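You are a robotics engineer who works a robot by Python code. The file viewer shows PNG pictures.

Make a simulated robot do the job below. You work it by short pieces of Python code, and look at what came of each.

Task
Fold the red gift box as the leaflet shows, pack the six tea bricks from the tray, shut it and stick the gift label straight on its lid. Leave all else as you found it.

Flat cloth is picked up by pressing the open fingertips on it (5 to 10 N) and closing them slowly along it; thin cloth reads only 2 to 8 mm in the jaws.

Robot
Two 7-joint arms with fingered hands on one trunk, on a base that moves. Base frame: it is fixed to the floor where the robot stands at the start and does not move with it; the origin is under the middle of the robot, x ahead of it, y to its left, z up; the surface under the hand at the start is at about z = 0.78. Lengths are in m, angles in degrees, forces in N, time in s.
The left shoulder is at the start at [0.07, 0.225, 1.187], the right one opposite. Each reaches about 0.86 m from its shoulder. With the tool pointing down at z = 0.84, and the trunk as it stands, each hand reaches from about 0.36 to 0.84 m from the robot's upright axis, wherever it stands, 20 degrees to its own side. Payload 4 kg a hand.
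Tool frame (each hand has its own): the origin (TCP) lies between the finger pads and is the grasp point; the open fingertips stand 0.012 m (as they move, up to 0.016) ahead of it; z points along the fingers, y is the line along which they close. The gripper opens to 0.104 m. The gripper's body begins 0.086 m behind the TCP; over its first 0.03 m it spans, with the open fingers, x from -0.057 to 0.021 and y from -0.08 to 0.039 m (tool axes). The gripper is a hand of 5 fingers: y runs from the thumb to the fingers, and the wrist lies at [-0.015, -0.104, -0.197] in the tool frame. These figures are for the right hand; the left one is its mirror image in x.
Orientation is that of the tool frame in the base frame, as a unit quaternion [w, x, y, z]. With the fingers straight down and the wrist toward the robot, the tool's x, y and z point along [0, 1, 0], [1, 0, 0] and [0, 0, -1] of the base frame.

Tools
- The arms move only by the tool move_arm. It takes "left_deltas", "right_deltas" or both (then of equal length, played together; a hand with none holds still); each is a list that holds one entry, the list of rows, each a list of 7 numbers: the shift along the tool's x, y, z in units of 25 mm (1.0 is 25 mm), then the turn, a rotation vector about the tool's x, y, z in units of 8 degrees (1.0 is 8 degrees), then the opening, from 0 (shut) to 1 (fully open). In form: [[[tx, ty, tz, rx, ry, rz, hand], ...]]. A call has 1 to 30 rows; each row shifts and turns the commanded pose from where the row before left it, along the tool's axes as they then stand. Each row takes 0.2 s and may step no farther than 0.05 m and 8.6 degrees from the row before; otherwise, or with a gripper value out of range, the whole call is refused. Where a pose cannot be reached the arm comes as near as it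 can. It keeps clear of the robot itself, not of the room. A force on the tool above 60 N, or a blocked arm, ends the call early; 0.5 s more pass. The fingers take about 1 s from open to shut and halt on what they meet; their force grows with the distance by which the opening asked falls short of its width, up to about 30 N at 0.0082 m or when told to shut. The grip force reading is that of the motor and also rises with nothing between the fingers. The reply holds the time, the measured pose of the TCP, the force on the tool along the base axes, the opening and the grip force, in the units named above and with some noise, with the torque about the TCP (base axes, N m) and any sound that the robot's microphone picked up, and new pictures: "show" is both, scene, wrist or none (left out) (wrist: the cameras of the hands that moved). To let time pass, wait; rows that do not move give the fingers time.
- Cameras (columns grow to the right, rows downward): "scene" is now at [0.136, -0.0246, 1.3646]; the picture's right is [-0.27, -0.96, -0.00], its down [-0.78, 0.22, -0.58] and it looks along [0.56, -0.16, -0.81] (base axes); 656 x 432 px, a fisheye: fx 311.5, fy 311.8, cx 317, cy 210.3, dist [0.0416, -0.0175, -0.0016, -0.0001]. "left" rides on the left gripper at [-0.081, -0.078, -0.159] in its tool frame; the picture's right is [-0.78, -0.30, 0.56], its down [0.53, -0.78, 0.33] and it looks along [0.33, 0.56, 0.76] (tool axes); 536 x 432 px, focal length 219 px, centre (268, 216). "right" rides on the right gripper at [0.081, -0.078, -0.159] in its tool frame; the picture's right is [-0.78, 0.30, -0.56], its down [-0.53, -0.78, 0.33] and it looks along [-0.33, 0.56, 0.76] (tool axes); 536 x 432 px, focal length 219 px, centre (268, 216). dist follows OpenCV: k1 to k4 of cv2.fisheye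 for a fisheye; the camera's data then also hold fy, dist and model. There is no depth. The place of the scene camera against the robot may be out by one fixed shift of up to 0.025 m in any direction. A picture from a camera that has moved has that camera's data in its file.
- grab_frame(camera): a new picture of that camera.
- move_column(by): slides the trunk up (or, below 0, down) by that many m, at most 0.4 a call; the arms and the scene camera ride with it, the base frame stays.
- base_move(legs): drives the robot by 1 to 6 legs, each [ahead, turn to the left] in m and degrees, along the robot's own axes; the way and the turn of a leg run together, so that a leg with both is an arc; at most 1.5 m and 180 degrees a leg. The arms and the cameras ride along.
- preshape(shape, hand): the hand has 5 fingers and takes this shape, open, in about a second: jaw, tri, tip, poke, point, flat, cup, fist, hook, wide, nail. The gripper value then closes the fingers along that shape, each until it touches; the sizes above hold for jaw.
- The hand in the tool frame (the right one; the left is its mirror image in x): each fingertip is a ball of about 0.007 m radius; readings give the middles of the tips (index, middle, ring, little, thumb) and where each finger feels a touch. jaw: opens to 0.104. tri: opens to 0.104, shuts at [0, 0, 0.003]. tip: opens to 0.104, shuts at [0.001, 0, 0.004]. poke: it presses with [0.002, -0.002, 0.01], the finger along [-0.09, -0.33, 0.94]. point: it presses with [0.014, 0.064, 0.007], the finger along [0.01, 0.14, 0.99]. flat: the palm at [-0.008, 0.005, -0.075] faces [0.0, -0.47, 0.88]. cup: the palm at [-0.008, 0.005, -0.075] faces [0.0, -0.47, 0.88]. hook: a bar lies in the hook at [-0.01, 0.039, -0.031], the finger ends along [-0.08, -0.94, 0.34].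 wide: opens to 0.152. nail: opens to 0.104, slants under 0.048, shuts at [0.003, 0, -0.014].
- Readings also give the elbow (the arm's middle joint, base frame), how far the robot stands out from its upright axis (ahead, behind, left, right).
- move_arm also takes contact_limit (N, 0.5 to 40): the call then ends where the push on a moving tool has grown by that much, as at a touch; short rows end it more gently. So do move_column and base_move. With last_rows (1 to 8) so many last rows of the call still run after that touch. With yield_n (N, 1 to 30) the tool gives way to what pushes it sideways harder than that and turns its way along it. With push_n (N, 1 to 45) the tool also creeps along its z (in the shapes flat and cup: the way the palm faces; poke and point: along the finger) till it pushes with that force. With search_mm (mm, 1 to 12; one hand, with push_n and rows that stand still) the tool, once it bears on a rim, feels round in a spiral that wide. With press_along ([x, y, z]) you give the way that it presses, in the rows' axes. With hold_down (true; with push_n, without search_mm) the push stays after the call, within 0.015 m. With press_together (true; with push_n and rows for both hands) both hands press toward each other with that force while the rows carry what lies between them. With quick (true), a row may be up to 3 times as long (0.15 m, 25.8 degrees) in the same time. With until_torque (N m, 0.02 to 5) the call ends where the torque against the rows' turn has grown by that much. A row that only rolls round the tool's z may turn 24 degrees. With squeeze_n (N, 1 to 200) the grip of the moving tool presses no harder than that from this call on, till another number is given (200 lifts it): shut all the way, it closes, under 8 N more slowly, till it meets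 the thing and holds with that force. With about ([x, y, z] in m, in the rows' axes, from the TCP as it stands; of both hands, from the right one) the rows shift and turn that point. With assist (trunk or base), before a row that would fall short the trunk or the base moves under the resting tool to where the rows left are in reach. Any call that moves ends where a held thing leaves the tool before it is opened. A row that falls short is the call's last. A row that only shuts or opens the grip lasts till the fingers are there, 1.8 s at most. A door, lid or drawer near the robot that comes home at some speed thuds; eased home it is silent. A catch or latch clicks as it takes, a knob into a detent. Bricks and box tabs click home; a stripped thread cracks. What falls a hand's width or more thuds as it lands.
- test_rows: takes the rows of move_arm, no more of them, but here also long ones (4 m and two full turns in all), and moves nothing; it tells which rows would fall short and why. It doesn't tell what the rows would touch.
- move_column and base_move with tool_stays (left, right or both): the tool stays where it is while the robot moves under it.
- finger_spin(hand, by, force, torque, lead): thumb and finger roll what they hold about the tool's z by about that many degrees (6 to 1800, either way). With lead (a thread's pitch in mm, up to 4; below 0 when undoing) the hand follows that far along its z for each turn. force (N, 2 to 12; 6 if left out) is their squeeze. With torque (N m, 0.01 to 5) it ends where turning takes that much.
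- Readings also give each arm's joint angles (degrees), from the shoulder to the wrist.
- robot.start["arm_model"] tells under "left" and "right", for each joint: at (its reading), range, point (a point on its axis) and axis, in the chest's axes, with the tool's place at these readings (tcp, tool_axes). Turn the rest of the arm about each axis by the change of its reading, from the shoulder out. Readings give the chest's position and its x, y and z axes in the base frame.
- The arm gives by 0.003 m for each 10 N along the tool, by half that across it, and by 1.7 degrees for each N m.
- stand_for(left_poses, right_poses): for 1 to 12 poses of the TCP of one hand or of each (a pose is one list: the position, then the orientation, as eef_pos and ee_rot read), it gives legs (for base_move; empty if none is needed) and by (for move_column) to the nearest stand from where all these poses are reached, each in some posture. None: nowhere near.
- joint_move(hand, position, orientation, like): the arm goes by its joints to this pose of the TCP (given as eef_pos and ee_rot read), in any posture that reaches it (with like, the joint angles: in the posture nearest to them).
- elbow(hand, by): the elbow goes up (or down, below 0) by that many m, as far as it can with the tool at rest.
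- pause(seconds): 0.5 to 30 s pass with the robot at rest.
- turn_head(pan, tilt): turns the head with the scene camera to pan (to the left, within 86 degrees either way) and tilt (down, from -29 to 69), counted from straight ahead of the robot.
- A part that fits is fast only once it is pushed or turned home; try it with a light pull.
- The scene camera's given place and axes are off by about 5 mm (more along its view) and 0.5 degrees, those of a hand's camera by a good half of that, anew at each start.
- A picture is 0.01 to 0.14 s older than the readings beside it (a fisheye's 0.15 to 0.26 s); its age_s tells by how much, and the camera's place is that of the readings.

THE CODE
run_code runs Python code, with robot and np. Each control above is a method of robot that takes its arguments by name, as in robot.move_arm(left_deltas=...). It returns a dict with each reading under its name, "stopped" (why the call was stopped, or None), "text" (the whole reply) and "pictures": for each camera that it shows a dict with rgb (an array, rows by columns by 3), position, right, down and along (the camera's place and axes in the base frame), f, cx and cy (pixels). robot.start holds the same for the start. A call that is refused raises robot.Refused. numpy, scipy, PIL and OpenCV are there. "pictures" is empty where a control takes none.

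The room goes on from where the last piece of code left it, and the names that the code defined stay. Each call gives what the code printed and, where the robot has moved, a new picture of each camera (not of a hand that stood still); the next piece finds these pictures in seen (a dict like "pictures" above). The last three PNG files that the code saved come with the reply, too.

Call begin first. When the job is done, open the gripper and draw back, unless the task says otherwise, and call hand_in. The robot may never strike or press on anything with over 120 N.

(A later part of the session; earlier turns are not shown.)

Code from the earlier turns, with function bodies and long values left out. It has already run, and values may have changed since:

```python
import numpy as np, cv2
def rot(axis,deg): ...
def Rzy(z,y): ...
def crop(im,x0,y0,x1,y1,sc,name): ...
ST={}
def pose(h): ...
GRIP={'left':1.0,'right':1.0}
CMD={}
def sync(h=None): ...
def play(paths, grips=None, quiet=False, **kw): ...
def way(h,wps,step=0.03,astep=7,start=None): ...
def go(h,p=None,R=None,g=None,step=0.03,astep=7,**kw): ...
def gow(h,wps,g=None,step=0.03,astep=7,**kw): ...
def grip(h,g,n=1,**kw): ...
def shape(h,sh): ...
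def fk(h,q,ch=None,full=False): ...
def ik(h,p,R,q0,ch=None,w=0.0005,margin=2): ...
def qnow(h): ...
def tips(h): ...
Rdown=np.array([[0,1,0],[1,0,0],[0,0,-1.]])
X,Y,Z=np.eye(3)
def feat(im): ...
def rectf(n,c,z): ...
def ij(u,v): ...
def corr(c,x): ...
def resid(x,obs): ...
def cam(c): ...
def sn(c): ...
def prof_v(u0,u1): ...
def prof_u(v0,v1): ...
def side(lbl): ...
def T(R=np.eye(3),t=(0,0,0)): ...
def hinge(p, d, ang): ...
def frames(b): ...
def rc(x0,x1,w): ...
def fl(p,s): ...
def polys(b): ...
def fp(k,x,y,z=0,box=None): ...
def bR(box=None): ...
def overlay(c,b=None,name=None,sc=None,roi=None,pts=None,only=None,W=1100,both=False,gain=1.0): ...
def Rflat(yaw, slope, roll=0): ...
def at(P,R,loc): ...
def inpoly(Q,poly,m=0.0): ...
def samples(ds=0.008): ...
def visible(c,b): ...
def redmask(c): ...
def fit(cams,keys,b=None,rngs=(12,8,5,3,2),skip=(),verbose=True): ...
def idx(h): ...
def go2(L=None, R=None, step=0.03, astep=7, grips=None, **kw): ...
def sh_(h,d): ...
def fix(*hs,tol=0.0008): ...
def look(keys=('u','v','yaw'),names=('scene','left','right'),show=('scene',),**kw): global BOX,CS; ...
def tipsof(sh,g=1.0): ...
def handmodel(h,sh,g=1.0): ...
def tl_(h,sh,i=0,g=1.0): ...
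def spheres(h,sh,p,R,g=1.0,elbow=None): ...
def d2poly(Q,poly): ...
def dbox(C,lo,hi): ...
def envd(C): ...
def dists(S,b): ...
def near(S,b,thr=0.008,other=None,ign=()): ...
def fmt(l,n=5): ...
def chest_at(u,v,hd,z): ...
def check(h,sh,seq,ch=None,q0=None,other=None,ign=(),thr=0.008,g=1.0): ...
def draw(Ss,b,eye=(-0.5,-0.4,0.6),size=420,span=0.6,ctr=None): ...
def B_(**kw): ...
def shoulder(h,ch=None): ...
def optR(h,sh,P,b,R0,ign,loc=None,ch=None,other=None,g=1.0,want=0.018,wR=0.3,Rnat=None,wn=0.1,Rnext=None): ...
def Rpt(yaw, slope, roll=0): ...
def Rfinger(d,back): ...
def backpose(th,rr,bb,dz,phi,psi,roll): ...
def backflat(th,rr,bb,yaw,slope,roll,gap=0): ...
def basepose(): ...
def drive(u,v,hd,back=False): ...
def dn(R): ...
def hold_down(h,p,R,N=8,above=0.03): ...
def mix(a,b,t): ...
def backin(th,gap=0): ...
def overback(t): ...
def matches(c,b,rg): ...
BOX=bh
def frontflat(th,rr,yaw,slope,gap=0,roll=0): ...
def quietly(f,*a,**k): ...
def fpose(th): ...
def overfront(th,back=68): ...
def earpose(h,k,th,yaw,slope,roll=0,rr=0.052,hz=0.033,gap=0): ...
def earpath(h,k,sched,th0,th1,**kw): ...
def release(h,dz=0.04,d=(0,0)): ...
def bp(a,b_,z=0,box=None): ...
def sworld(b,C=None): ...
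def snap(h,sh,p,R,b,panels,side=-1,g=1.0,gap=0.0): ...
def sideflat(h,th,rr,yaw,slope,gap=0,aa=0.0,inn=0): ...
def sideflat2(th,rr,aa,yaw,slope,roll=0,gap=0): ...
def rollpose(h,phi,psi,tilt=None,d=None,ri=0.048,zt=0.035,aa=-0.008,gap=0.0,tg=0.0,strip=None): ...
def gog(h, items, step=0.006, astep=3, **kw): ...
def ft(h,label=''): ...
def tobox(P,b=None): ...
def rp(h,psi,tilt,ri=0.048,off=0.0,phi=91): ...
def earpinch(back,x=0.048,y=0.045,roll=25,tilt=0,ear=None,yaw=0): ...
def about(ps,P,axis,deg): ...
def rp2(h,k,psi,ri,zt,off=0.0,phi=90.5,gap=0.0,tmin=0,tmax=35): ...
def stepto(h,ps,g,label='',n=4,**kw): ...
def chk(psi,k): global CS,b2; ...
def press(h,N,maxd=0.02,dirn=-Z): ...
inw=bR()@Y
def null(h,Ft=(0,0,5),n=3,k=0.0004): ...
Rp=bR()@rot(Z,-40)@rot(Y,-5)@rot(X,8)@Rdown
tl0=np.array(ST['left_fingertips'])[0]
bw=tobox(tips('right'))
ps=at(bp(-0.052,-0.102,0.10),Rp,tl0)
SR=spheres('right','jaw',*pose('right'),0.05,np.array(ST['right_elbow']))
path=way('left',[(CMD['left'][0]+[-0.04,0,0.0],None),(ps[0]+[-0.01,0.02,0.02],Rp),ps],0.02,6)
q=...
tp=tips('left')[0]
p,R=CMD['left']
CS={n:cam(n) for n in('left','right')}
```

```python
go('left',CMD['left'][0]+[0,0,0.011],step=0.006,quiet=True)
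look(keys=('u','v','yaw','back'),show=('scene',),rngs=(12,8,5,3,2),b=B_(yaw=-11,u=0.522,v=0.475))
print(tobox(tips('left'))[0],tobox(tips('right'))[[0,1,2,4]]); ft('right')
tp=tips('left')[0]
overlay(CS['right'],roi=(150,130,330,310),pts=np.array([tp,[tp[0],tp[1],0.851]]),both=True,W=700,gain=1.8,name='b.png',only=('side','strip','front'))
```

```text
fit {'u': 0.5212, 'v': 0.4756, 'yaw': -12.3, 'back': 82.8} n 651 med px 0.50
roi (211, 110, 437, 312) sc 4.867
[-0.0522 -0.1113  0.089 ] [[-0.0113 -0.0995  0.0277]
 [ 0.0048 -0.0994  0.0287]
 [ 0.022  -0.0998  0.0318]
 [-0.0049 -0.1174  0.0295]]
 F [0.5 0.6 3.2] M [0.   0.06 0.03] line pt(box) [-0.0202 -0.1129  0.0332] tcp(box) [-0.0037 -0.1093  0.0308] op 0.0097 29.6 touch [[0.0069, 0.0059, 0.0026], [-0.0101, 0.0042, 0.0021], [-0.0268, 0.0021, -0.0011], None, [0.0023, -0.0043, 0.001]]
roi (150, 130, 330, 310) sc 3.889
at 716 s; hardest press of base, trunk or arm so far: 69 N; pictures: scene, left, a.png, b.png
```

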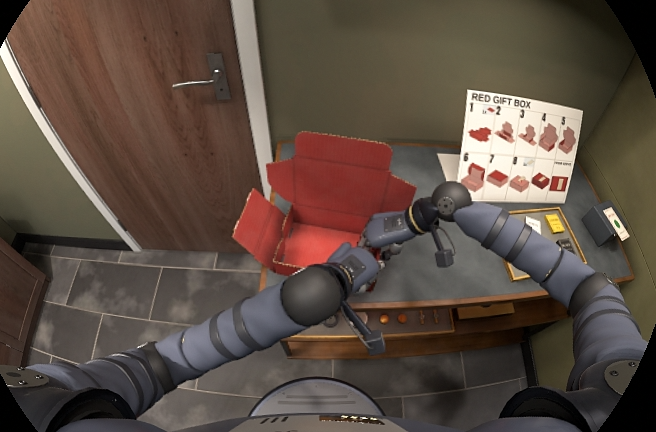

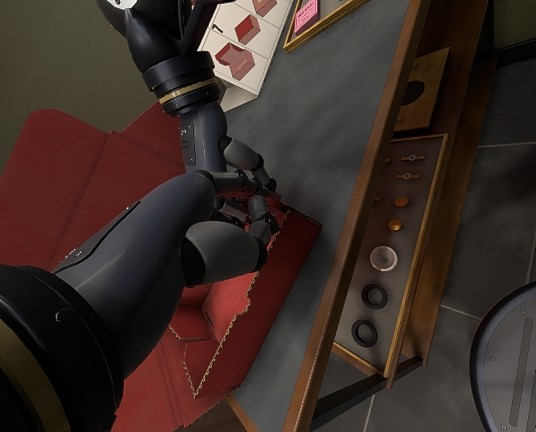

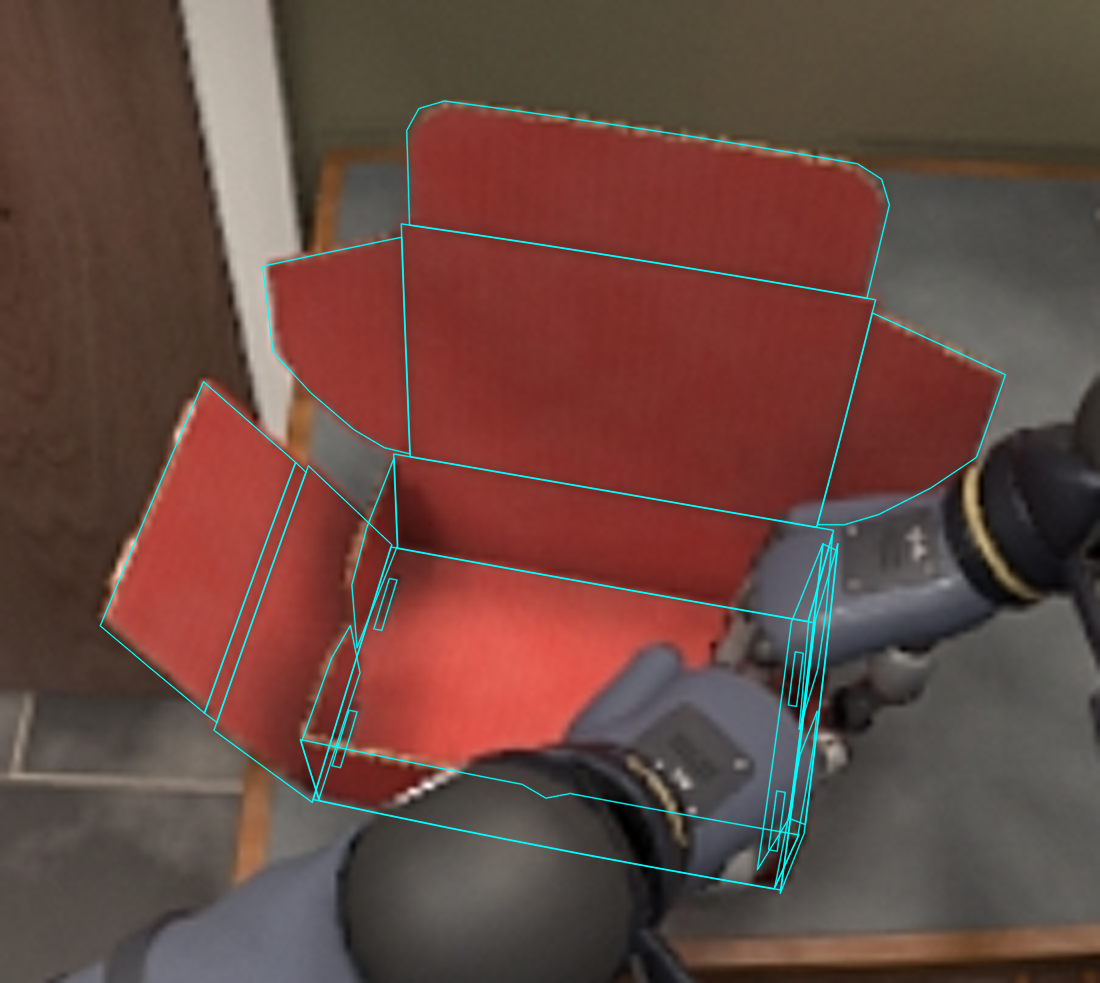

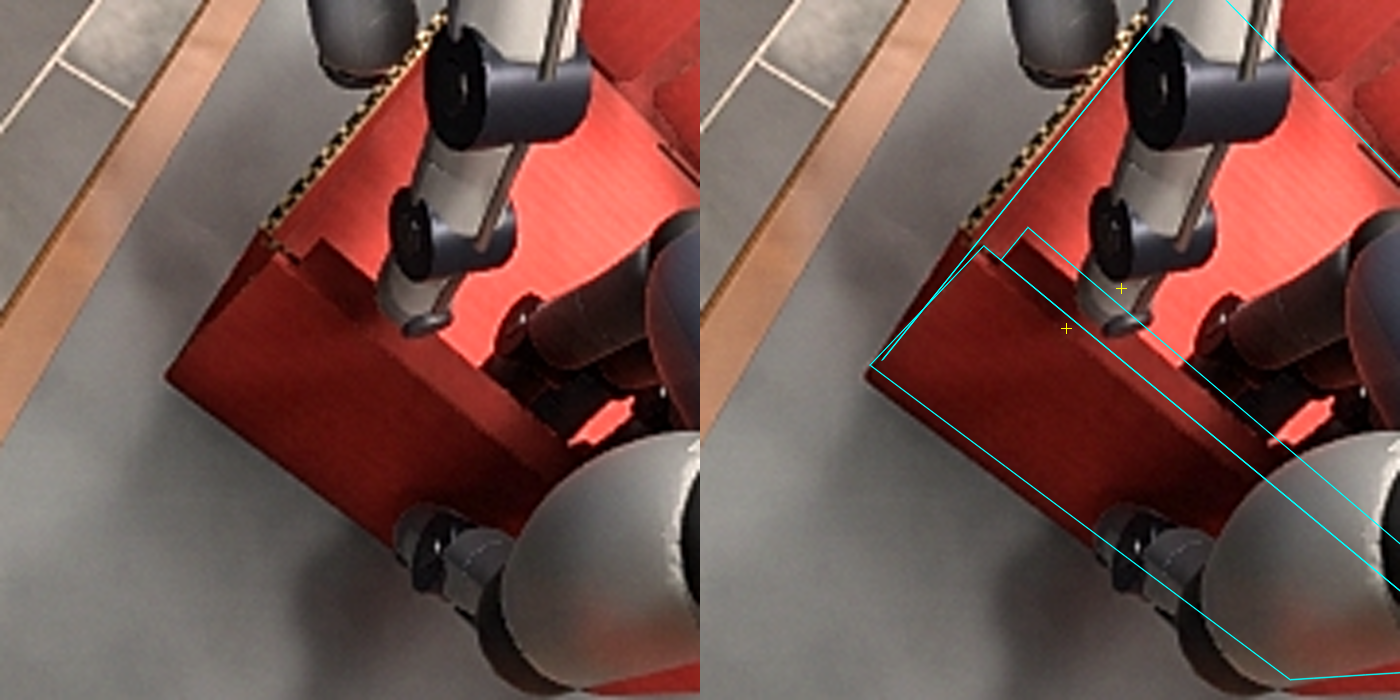

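```python
grip('right',0.0,n=3,squeeze_n=9); null('right',(0,0,7))
look(keys=('u','v','yaw','back'),show=(),rngs=(5,3,2))
inw=bR()@Y
def tipto(h,target,i=0,tol=0.0007,n=3,**kw):
    for _ in range(n):
        e=target-tips(h)[i]
        if np.linalg.norm(e)<tol: break
        p,R=CMD[h]; go(h,p+e,step=0.01,quiet=True,**kw); grip(h,GRIP[h],n=1,quiet=True)
tipto('left',bp(-0.05,-0.1005,0.085)); print(tobox(tips('left'))[0])
p,R=CMD['left']
for dz in (0.003,0.005,0.007,0.009):
    play({'left':[(p-[0,0,dz],R)]*3},quiet=True); print(dz,np.round(ST['left_force'],1),tobox(tips('left'))[0],np.round(ST['right_force'],1),ST['right_opening'])
    if ST['left_force'][2]>4: break
CS={n:cam(n) for n in('left','right')}
crop(np.clip(CS['right']['rgb']*1.6,0,255).astype(np.uint8),170,150,310,290,6,'a.png')
```

```text
t=716.7 | R p=[0.494  0.3696 0.812 ] F=[-0.1  0.8  3. ] op=0.0124 err=[3.  2.3 5. ] 0.3deg
   > right_touch: [[0.0058, 0.0062, 0.0028], [-0.0108, 0.0039, 0.0026], [-0.0256, 0.0019, -0.0001], -, [0.0015, -0.0028, 0.0017]]
right F [-0.8 -0.7  5.7]
fit {'u': 0.5216, 'v': 0.4759, 'yaw': -13.0, 'back': 83.1} n 629 med px 0.54
[-0.0504 -0.1007  0.0855]
0.003 [-0.1  0.6 -0.8] [-0.0487 -0.1011  0.0829] [ 0.7 -0.7  5.4] 0.0105
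0.005 [ 0.3  0.3 -0.6] [-0.0493 -0.1011  0.0805] [-0.5  0.4  6.4] 0.0105
0.007 [ 0.  -0.9  0.2] [-0.0502 -0.1023  0.0801] [-1.3 -0.5  4.9] 0.0105
0.009 [-0.8  0.9  0.6] [-0.0496 -0.1012  0.0776] [-0.3  0.3  5.8] 0.0123
at 725 s; hardest press of base, trunk or arm so far: 69 N; pictures: scene, left, a.png
```

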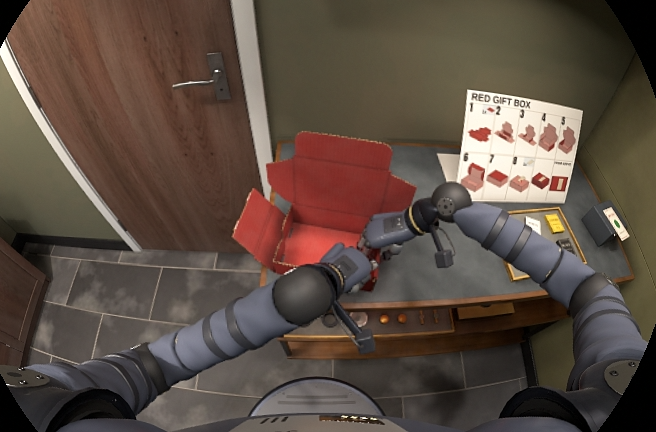

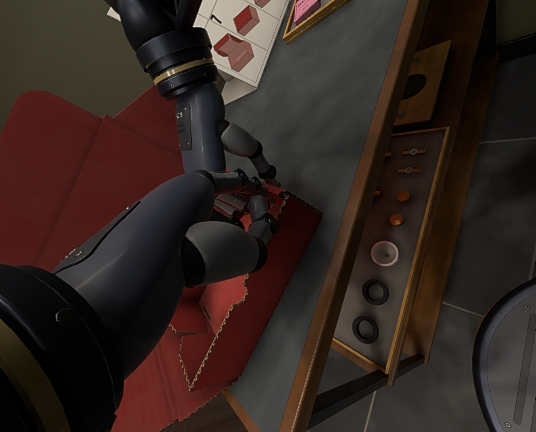

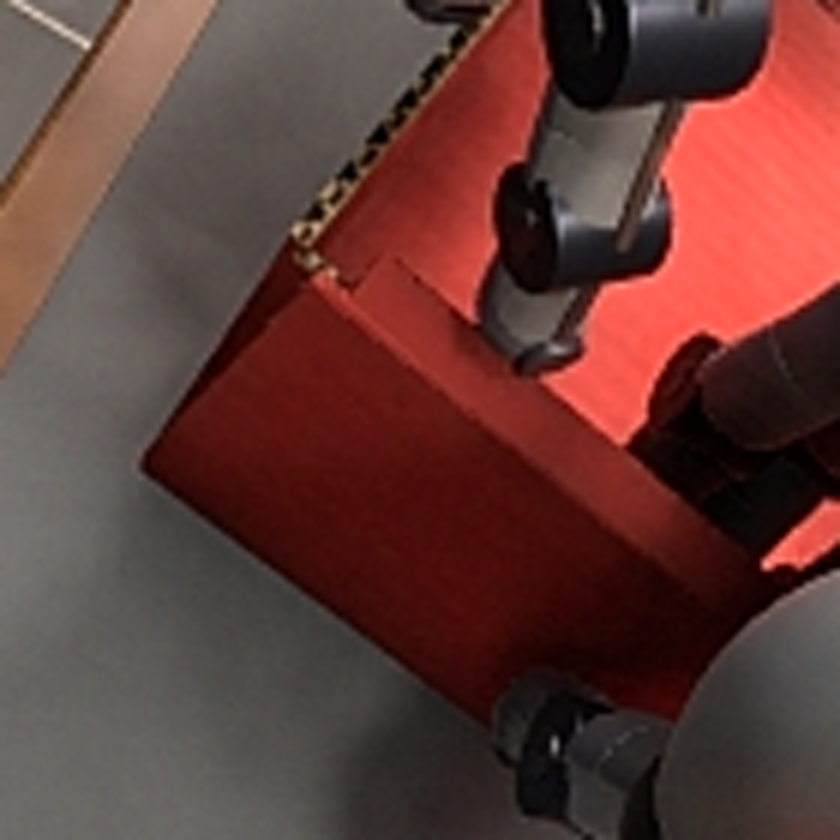

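```python
def news():
    known=('t:','left_','right_','trunk travel','robot x','stands out','chest ','head pan','right joints allow','left joints allow','hardest press','stops so far')
    for l in ST['text'].split('\n'):
        if l.strip() and not l.startswith(known): print('>>',l)
p,R=CMD['left']; p=p-inw*0.0015
for dz in (0.0,0.002,0.004,0.006,0.008,0.010,0.012,0.014):
    play({'left':[(p-[0,0,dz],R)]*3},quiet=True); print(dz,np.round(ST['left_force'],1),tobox(tips('left'))[0],np.round(ST['right_force'],1),ST['right_opening'],ST['left_touch'][0] if 'left_touch' in ST['text'] else ''); news()
    if ST['left_force'][2]>20 or tobox(tips('left'))[0][2]<0.071: break
CS={n:cam(n) for n in('left','right')}
crop(np.clip(CS['right']['rgb']*1.6,0,255).astype(np.uint8),170,150,310,290,6,'a.png')
```

```text
0.0 [-1.2 -0.   2.6] [-0.0493 -0.1015  0.079 ] [-1.2 -0.   5.4] 0.0123 [-0.0146, 0.0685, 0.0051]
0.002 [-0.3  0.7  3.6] [-0.05   -0.1017  0.0771] [ 0.1 -0.2  5.1] 0.0123 [-0.0156, 0.0682, 0.0052]
0.004 [0.1 1.6 5.7] [-0.0495 -0.1021  0.0778] [-1.  -1.1  5.1] 0.0123 [-0.0159, 0.0685, 0.0058]
0.006 [-1.9  2.9  9.2] [-0.0493 -0.1041  0.0774] [ 0.2 -1.5  3.7] 0.0123 [-0.0161, 0.068, 0.0058]
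0.008 [-1.6  2.7 11.2] [-0.0489 -0.1057  0.0762] [ 0.9 -1.4  4.3] 0.0116 [-0.0162, 0.0694, 0.0044]
0.01 [-1.9  2.8 12.1] [-0.0501 -0.1048  0.076 ] [-0.  -1.5  3.4] 0.0119 [-0.0164, 0.068, 0.0051]
0.012 [-0.8  2.3 12.7] [-0.0483 -0.1019  0.0751] [ 0.5 -1.6  2.7] 0.0118 [-0.0156, 0.0674, 0.0038]
0.014 [-1.3  2.8 15.5] [-0.0484 -0.1057  0.075 ] [-0.5 -3.4  2.5] 0.0118 [-0.0149, 0.068, 0.004]
>> heard: click, click
at 731 s; hardest press of base, trunk or arm so far: 69 N; pictures: scene, left, a.png
```

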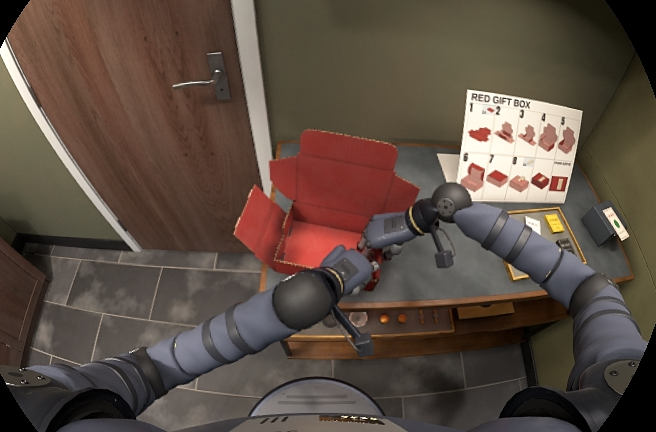

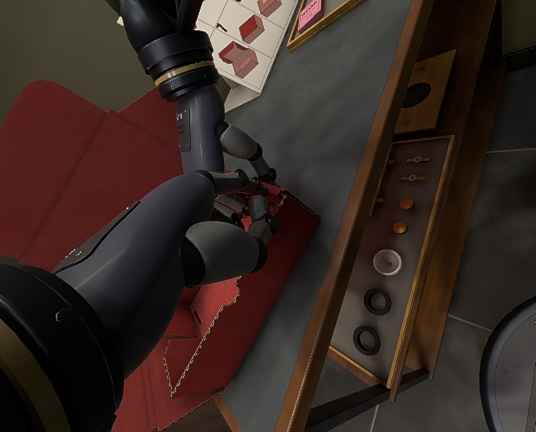

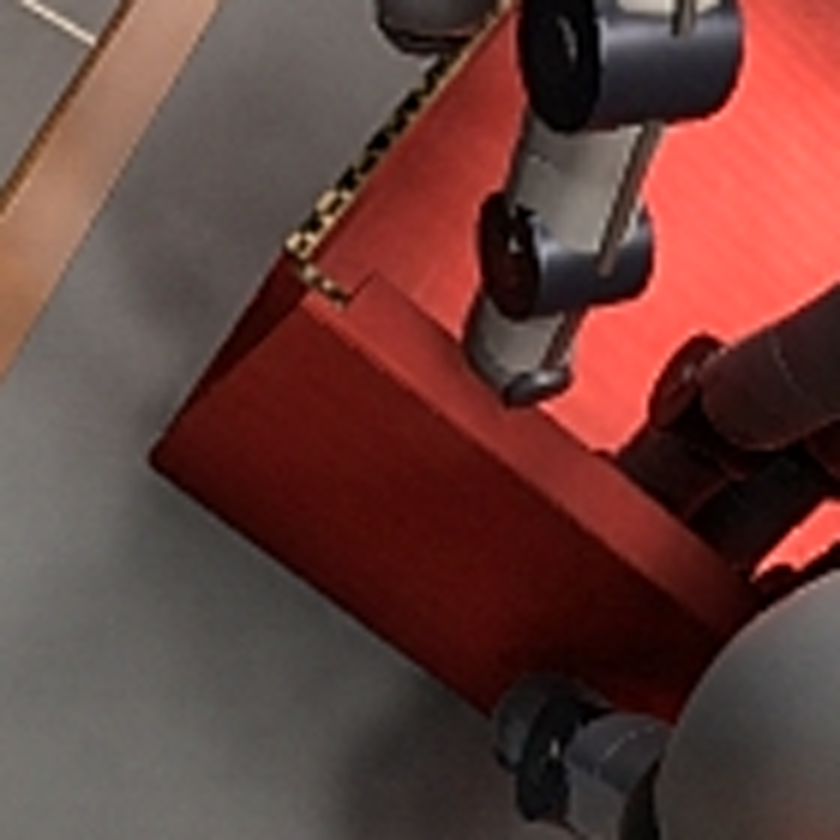

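```python
play({'left':[(p-[0,0,0.017],R)]*3},quiet=True); print(np.round(ST['left_force'],1)); news()
go('left',p+[0,0,0.02],step=0.008,quiet=True); news()
pR,RR=CMD['right']; go('right',pR+[0,0,0.002],quiet=True)
grip('right',0.3,n=2,squeeze_n=200); news()
go('left',CMD['left'][0]+[-0.02,0.07,0.05],step=0.02,quiet=True)
go('right',CMD['right'][0]+[0,0,0.075],step=0.015); news(); sync()
look(keys=('u','v','yaw','back','front','sideR','innR'),show=('scene','left'),rngs=(8,5,3,2),b=B_(stripR=90,innR=180,sideR=90,yaw=-14))
```

```text
[-3.5  3.5 17. ]
t=736.1 | R p=[0.4921 0.37   0.811 ] F=[0.4 0.3 0.2] op=0.0307 err=[1.9 2.3 4.1] 0.3deg
t=739.2 | R p=[0.4907 0.3703 0.8867] F=[ 0.4 -0.1  0.2] op=0.0308 err=[0.5 2.5 4.8] 0.3deg
fit {'u': 0.5204, 'v': 0.4737, 'yaw': -12.2, 'back': 83.1, 'front': 86.4, 'sideR': 87.8, 'innR': 182.7} n 903 med px 0.51
roi (211, 110, 438, 313) sc 4.846
roi (52, 60, 369, 387) sc 3.364
at 739 s; hardest press of base, trunk or arm so far: 69 N; pictures: scene, right, left, a.png, b.png
```

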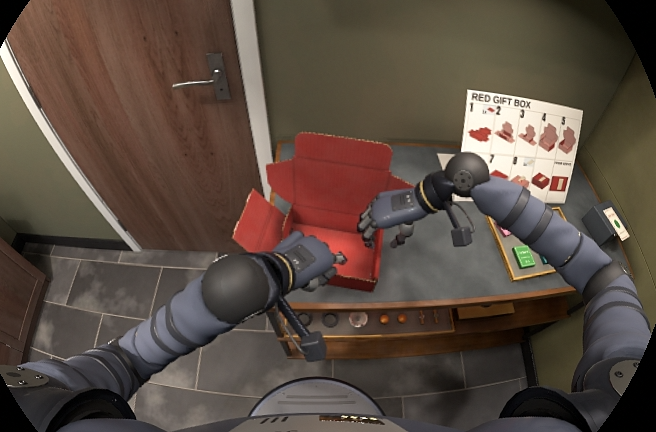

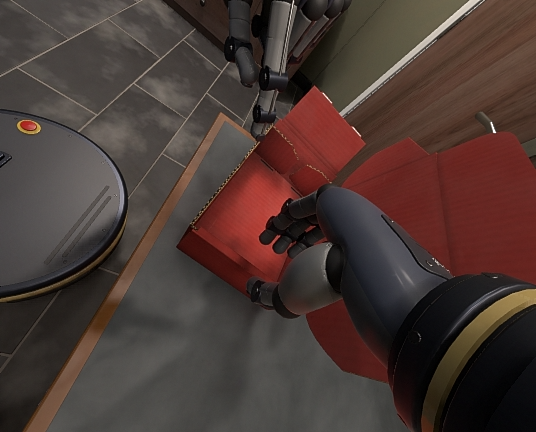

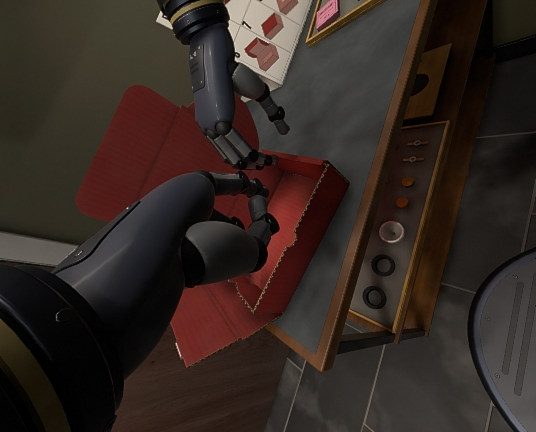

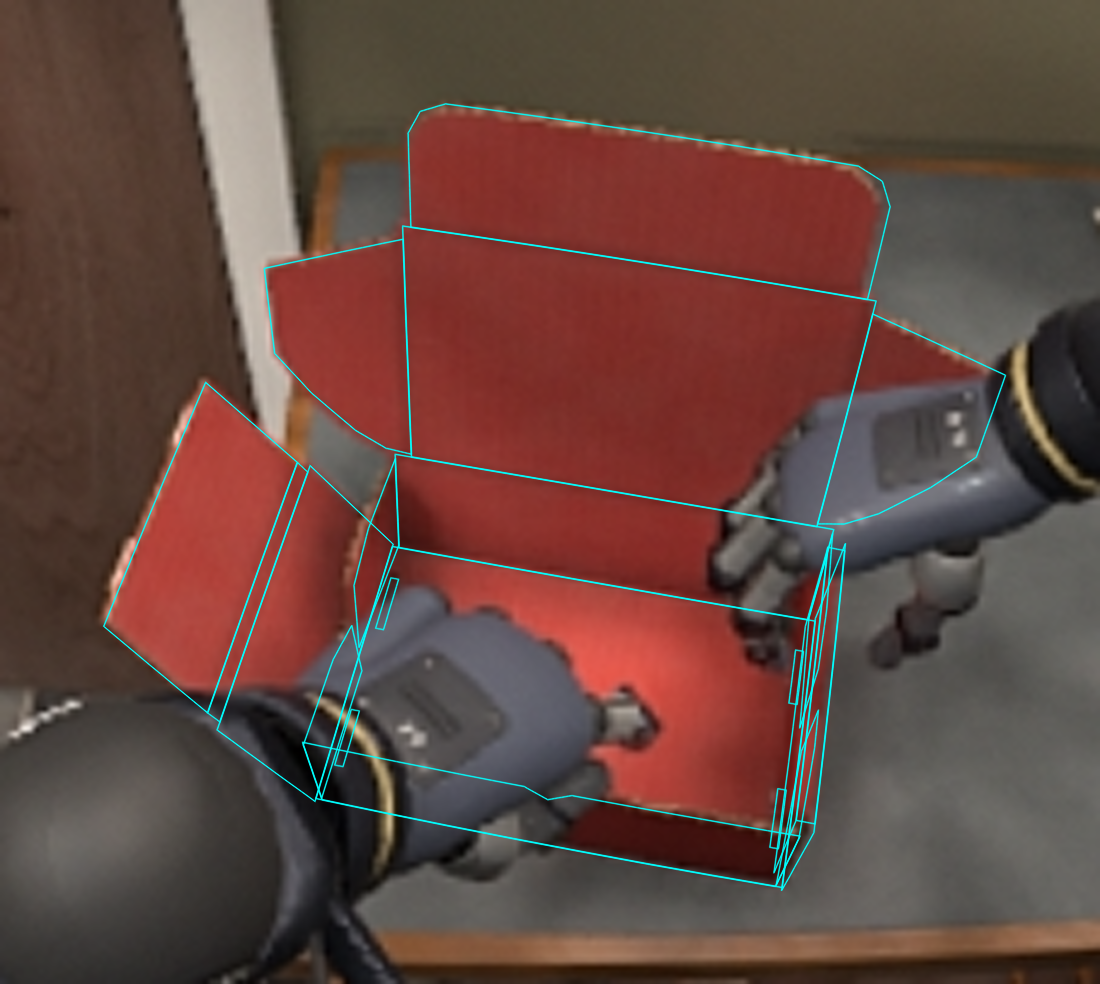

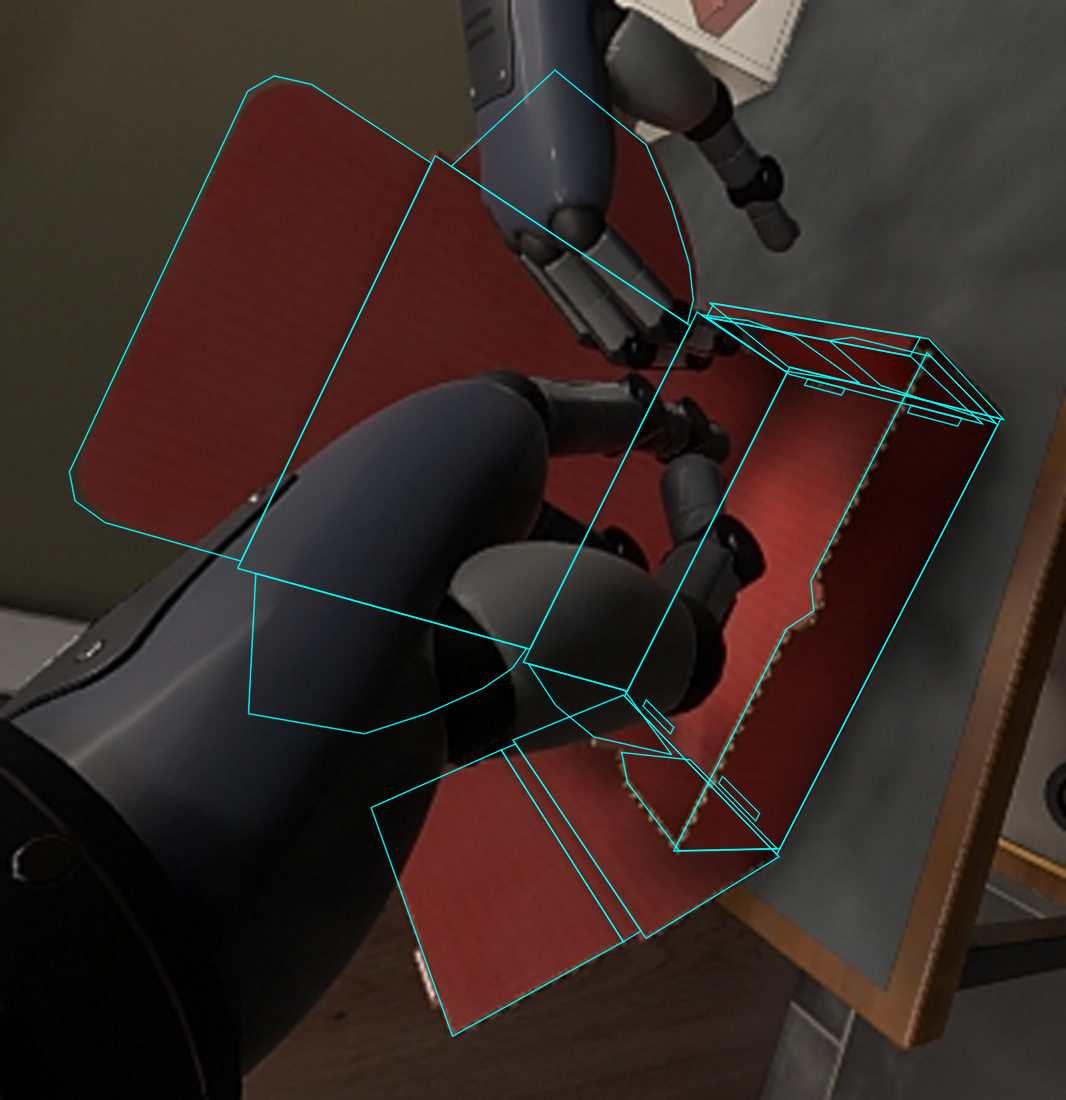

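```python
BOX.update(innR=180,stripR=88,sideR=89.5)
BOX=fit(list(CS.values()),['u','v','yaw','back','front','sideL','earBL','earFL','wingL','wingR','lid'],rngs=(5,3,2))
def leftplan():
    out=[]
    for phi,psi,zt in ((56,0,0.035),(70,8,0.036),(82,18,0.04),(90,30,0.044),(90.5,45,0.046)):
        ps,b,g,t=rollpose('left',phi,psi,tilt=58,d=0.087 if zt<0.04 else 0.087-(zt-0.035)*0.9); out.append((ps,g,b,t))
    for psi,ri,zt in ((60,0.046,0.048),(75,0.044,0.05),(90,0.04,0.052),(105,0.035,0.053),(118,0.03,0.053),(130,0.026,0.052),(141,0.025,0.05),(151,0.026,0.046),(161,0.028,0.042),(170,0.033,0.037),(176,0.04,0.03),(181,0.045,0.025)):
        out.append(rp2('left',psi/2,psi,ri,zt,tmax=56))
    return out
ls=leftplan()
Rhr=bR()@rot(Z,3)@Rzy(-Z,Y); Ph=bp(-0.01,-0.04,0.013)
q,e,a=ik('right',Ph,Rhr,qnow('right')); SR=spheres('right','jaw',Ph,Rhr,0.3,fk('right',q,None,True)[2][3]); print('hold',round(e),np.round(q),fmt(near(SR,BOX,0.012,ign=(('base',''),('table','')))))
q=qnow('left')
for i,(ps,g,b,t) in enumerate(ls[::-1]):
    q,e,a=ik('left',*ps,q if i else np.array([33,25,-47,95,80,-65,-70.])); el=fk('left',q,None,True)[2][3]
    print(len(ls)-1-i,b['sideL'],b['innL'],'t %.0f op %.3f'%(t,g*.104),'ik',round(e),np.round(q),np.round(el,2),fmt(near(spheres('left','jaw',*ps,g,el),b,0.006,SR,ign=(('innL','index3'),('innL','middle3'),('innL','ring3'),('ear','thumb3'))),4))
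```

```text
fit {'u': 0.5204, 'v': 0.4722, 'yaw': -12.0, 'back': 86.5, 'front': 86.1, 'sideL': 54.8, 'earBL': 83.8, 'earFL': 89.7, 'wingL': 5.2, 'wingR': -0.5, 'lid': -2.8} n 921 med px 0.50
hold 0 [  40.   36.  -63.   97. -108.   57.  145.] innR/thumb1:8 stripR/thumb1:9 innR/thumb2:10 stripR/thumb2:11
16 90.5 181 t 0 op 0.010 ik 0 [ 41.  26. -51.  82.  79. -77. -66.] [0.32 0.86 1.  ] innL/little3:1 sideL/thumb3:1 earFL/index3:5
15 90.5 176 t 0 op 0.014 ik 0 [ 41.  26. -50.  83.  79. -78. -65.] [0.32 0.86 1.  ] sideL/thumb3:1 innL/little3:2
14 90.5 170 t 0 op 0.017 ik 0 [ 42.  26. -50.  84.  79. -79. -64.] [0.32 0.86 1.  ] sideL/thumb3:1 innL/little3:4
13 90.5 161 t 5 op 0.020 ik 0 [ 41.  27. -48.  83.  84. -78. -67.] [0.32 0.86 1.  ] sideL/thumb3:1 innL/little3:5
12 90.5 151 t 7 op 0.023 ik 0 [ 40.  27. -47.  83.  86. -78. -68.] [0.32 0.86 1.  ] sideL/thumb3:2
11 90.5 141 t 8 op 0.025 ik 0 [ 40.  27. -46.  83.  87. -78. -69.] [0.31 0.86 1.  ] sideL/thumb3:2
10 90.5 130 t 11 op 0.028 ik 0 [ 39.  27. -45.  82.  89. -78. -70.] [0.31 0.86 1.  ] sideL/thumb3:2
9 90.5 118 t 14 op 0.034 ik 0 [ 38.  27. -43.  81.  91. -78. -72.] [0.31 0.86 0.99] sideL/thumb3:2
8 90.5 105 t 19 op 0.041 ik 0 [ 37.  26. -41.  79.  95. -78. -76.] [0.3  0.86 0.99] sideL/thumb3:2
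7 90.5 90 t 28 op 0.048 ik 0 [ 35.  25. -37.  75. 102. -80. -82.] [0.3  0.86 0.98] sideL/thumb3:2
6 90.5 75 t 38 op 0.055 ik 0 [ 33.  23. -33.  69. 110. -83. -89.] [0.29 0.85 0.97] sideL/thumb3:2
5 90.5 60 t 48 op 0.060 ik 0 [ 32.  20. -29.  61. 117. -89. -96.] [0.29 0.83 0.96] sideL/thumb3:2
4 90.5 45 t 58 op 0.062 ik 0 [  32.   18.  -26.   52.  122.  -95. -101.] [0.3  0.82 0.96] sideL/thumb3:2
3 90 30 t 58 op 0.064 ik 0 [  33.   19.  -25.   52.  123.  -96. -101.] [0.3  0.83 0.96] 
2 82 18 t 58 op 0.067 ik 0 [  35.   20.  -25.   48.  124. -100. -102.] [0.3  0.83 0.97] 
1 70 8 t 58 op 0.072 ik 0 [  39.   21.  -25.   37.  123. -106. -107.] [0.32 0.84 0.99] innL/middle2:4 innL/index2:6
0 56 0 t 58 op 0.072 ik 1 [  53.   19.  -74.    9.  162. -113. -124.] [0.37 0.82 1.03] innL/middle2:-3 innL/index2:-0 innL/ring2:2
at 739 s; hardest press of base, trunk or arm so far: 69 N; pictures: none, as the robot has not moved
```

```python
go('left',CMD['left'][0]+[-0.01,0.12,0.06],step=0.03,quiet=True)
def wallpinch(h,a=-0.008,z=0.045,tilt=0):
    sg=1 if h=='left' else -1
    R=bR()@rot(X,-sg*tilt)@Rzy(-Z,-sg*Y); return at(bp(a,sg*0.1045,z),R,[0,0,0.003])
ps=wallpinch('right',tilt=8)
gow('right',[(ps[0]+[0,0,0.045],ps[1])],g=0.35,step=0.015); fix('right'); go('right',*ps,step=0.01,quiet=True)
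grip('right',0.0,n=2,squeeze_n=8); null('right',(0,0,0))
def carry(h,u,v,yaw,dz=0.0,step=0.012,astep=2.5):
    c0=np.array([BOX['u'],BOX['v'],0]); c1=np.array([u,v,0]); p,R=CMD[h]; dy=yaw-BOX['yaw']
    n=int(max(1,np.ceil(abs(dy)/astep),np.ceil(np.linalg.norm(c1-c0)/step))); P=[]
    for i in range(1,n+1):
        t=i/n; M=rot(Z,dy*t); P.append((c0+(c1-c0)*t+M@(p-c0)+[0,0,dz*min(1,3*t,3*(1-t))],M@R))
    r=play({h:P}); BOX.update(u=u,v=v,yaw=yaw); return r
carry('right',0.503,0.455,2.0)
look(keys=('u','v','yaw','back'),show=('scene',),rngs=(12,8,5,3,2))
```

```text
t=741.4 | R p=[0.4911 0.3718 0.875 ] F=[ 0.2  0.1 -0.5] op=0.0364 err=[ 0.4  0.5 -0.5] 0.4deg
t=744.6 | R p=[0.4927 0.371  0.8298] F=[ 0.5 -0.6 -0.2] op=0.0040 err=[ 2.  -0.3 -0.7] 0.4deg
   > right_touch: [[0.0062, 0.0034, 0.0042], [-0.0117, 0.0031, 0.0031], -, [-0.043, 0.0039, -0.0121], [0.0005, -0.0056, 0.0046]]
right F [ 0.5 -0.6 -0.2]
t=746.3 | R p=[0.5014 0.3483 0.8304] F=[ 0.7 -0.6 -0.5] op=0.0047 err=[ 2.7 -1.5 -0.1] 0.2deg
   > right_touch: [[0.0071, 0.0057, 0.0027], [-0.0102, 0.002, 0.0036], -, -, [-0.0004, -0.0057, 0.0048]]
fit {'u': 0.5184, 'v': 0.4527, 'yaw': -6.0, 'back': 86.3} n 801 med px 0.68
roi (221, 113, 442, 309) sc 4.977
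at 746 s; hardest press of base, trunk or arm so far: 69 N; pictures: scene, right, left, a.png
```

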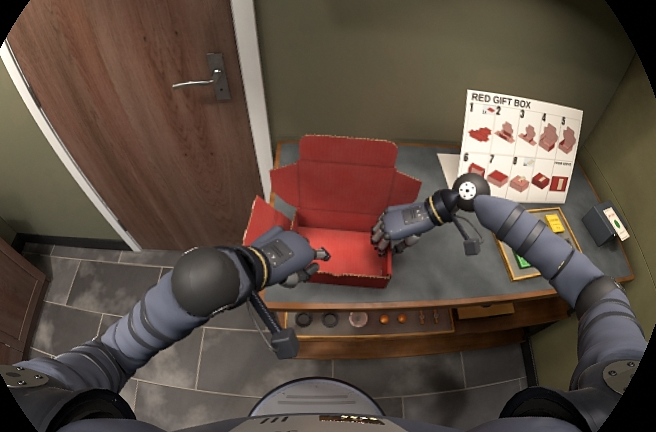

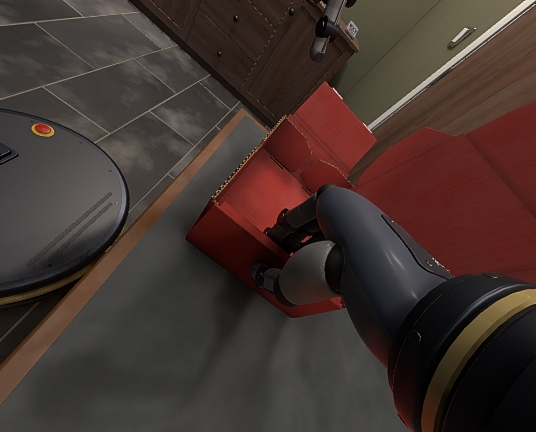

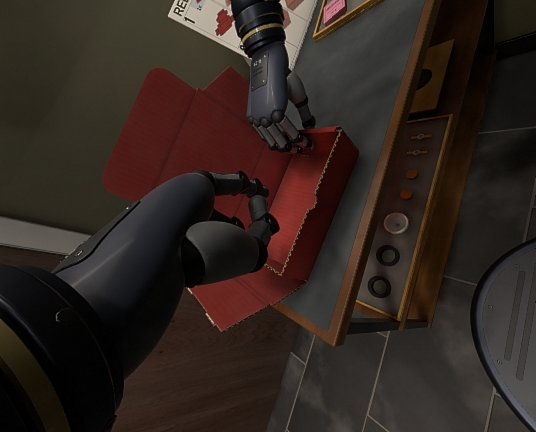

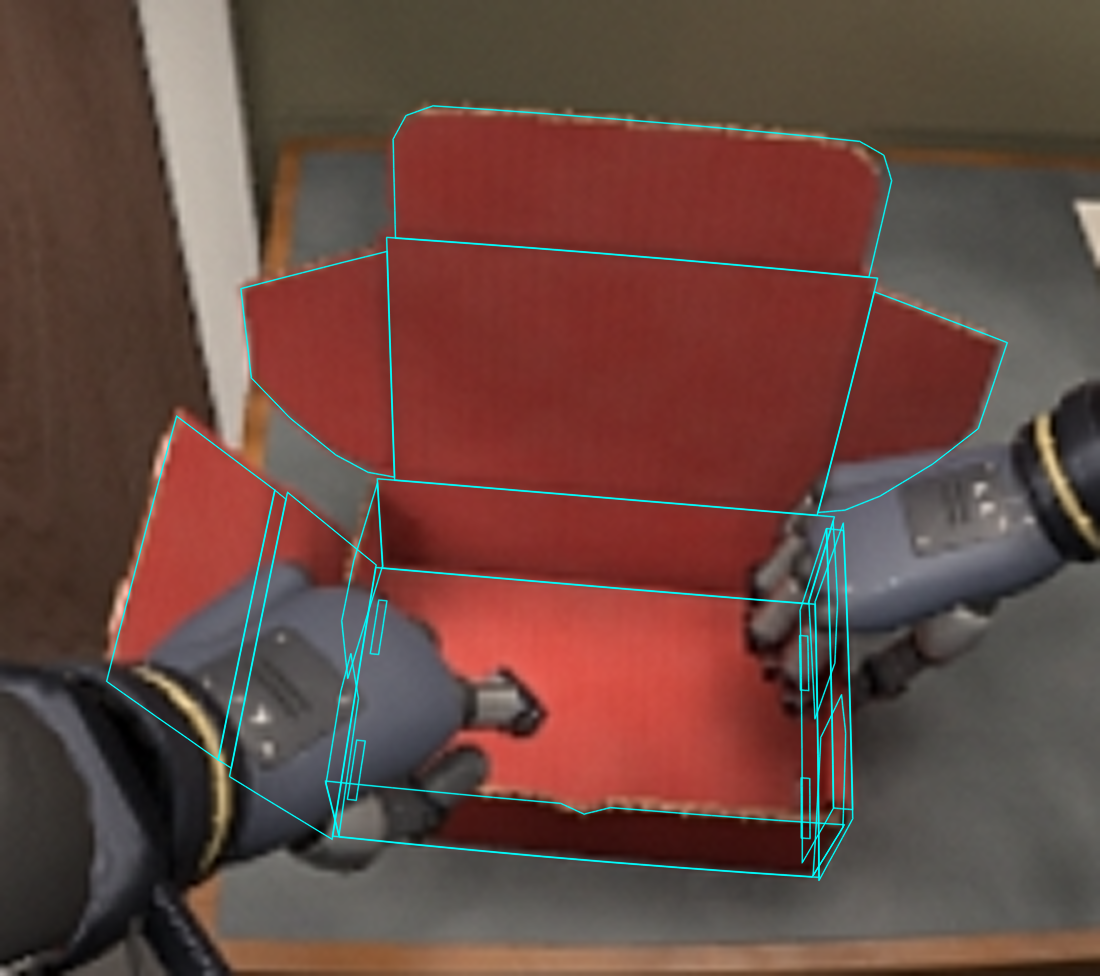

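```python
carry('right',0.497,0.447,0.0)
grip('right',0.3,n=2,squeeze_n=200)
go('right',CMD['right'][0]+[0,0,0.055],step=0.015,quiet=True); sync()
look(keys=('u','v','yaw','back','sideL'),show=(),rngs=(12,8,5,3,2))
Rhr=bR()@rot(Z,3)@rot(X,5)@Rzy(-Z,Y); Ph=bp(-0.01,-0.033,0.014)
gow('right',[(Ph+[0,0,0.085],Rhr)],g=0.3,step=0.015); fix('right')
go('right',Ph+[0,0,0.004],step=0.015,quiet=True); press('right',20,maxd=0.025); ft('right')
look(keys=('u','v','yaw','back','sideL'),show=('right',),rngs=(5,3,2))
ls=leftplan(); SR=spheres('right','jaw',*pose('right'),0.3); q=np.array([33,25,-47,95,80,-65,-70.])
for i,(ps,g,b,t) in enumerate(ls[::-1]):
    q,e,a=ik('left',*ps,q); el=fk('left',q,None,True)[2][3]
    if i>10 or i%4==0: print(len(ls)-1-i,b['sideL'],b['innL'],'t %.0f op %.3f'%(t,g*.104),'ik',round(e),np.round(q),np.round(el,2),fmt(near(spheres('left','jaw',*ps,g,el),b,0.006,SR,ign=(('innL','index3'),('innL','middle3'),('innL','ring3'),('ear','thumb3'))),4))
```

```text
t=747.2 | R p=[0.4906 0.3418 0.8313] F=[ 1.1 -0.7  0.2] op=0.0047 err=[ 2.5 -0.8  0.8] 0.1deg
   > right_touch: [[0.0064, 0.0043, 0.0032], [-0.0105, 0.0016, 0.0027], -, -, [-0.0005, -0.0056, 0.0036]]
t=748.8 | R p=[0.4905 0.342  0.8314] F=[-0.2 -0.6 -0.4] op=0.0300 err=[ 2.3 -0.7  0.9] 0.1deg
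fit {'u': 0.4941, 'v': 0.4457, 'yaw': 1.3, 'back': 86.6, 'sideL': 54.7} n 932 med px 0.51
t=751.5 | R p=[0.4841 0.4138 0.8807] F=[ 0.7 -0.4  0.8] op=0.0300 err=[-0.7  1.3 -0.8] 0.5deg
t=752.0 | R p=[0.4844 0.4121 0.8827] F=[ 0.5  0.  -0.2] op=0.0300 err=[-0.4 -0.3  1.2] 0.2deg
right press [-2.3 -3.6 20.4] [0.4868 0.4125 0.799 ] moved 0.0142 
 F [-2.3 -3.6 20.4] M [-0.6   0.08 -0.04] line pt(box) [-0.0122 -0.0613  0.0126] tcp(box) [-0.008 -0.033  0.018] op 0.029 0.0 touch [None, None, None, None, [0.0052, -0.0273, 0.0114]]
fit {'u': 0.495, 'v': 0.4454, 'yaw': 1.5, 'back': 87.1, 'sideL': 54.8} n 797 med px 0.73
roi (125, 30, 536, 432) sc 2.676
16 90.5 181 t 0 op 0.010 ik 0 [ 31.  28. -49.  98.  67. -71. -44.] [0.28 0.87 0.97] innL/little3:1 sideL/thumb3:1 earFL/index3:5
12 90.5 151 t 7 op 0.023 ik 0 [ 30.  30. -45. 100.  73. -69. -47.] [0.27 0.88 0.97] sideL/thumb3:2
8 90.5 105 t 19 op 0.041 ik 0 [ 25.  30. -39.  99.  84. -64. -57.] [0.25 0.88 0.96] sideL/thumb3:2
5 90.5 60 t 48 op 0.060 ik 0 [ 13.  24. -23.  87. 112. -69. -88.] [0.2  0.85 0.93] sideL/thumb3:2
4 90.5 45 t 58 op 0.062 ik 0 [ 12.  20. -19.  81. 119. -75. -95.] [0.19 0.84 0.92] sideL/thumb3:2
3 90 30 t 58 op 0.064 ik 0 [ 12.  22. -18.  82. 120. -76. -95.] [0.19 0.84 0.92] 
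2 82 18 t 58 op 0.067 ik 0 [ 11.  24. -16.  81. 122. -78. -95.] [0.19 0.86 0.93] 
1 70 8 t 58 op 0.072 ik 0 [ 11.  27. -14.  77. 124. -83. -97.] [0.19 0.87 0.93] innL/middle2:4 innL/index2:6
0 56 0 t 58 op 0.072 ik 0 [  12.   28.  -13.   71.  126.  -88. -101.] [0.19 0.88 0.94] innL/middle2:-3 innL/index2:-0 innL/ring2:2
at 758 s; hardest press of base, trunk or arm so far: 69 N; pictures: scene, right, a.png
```

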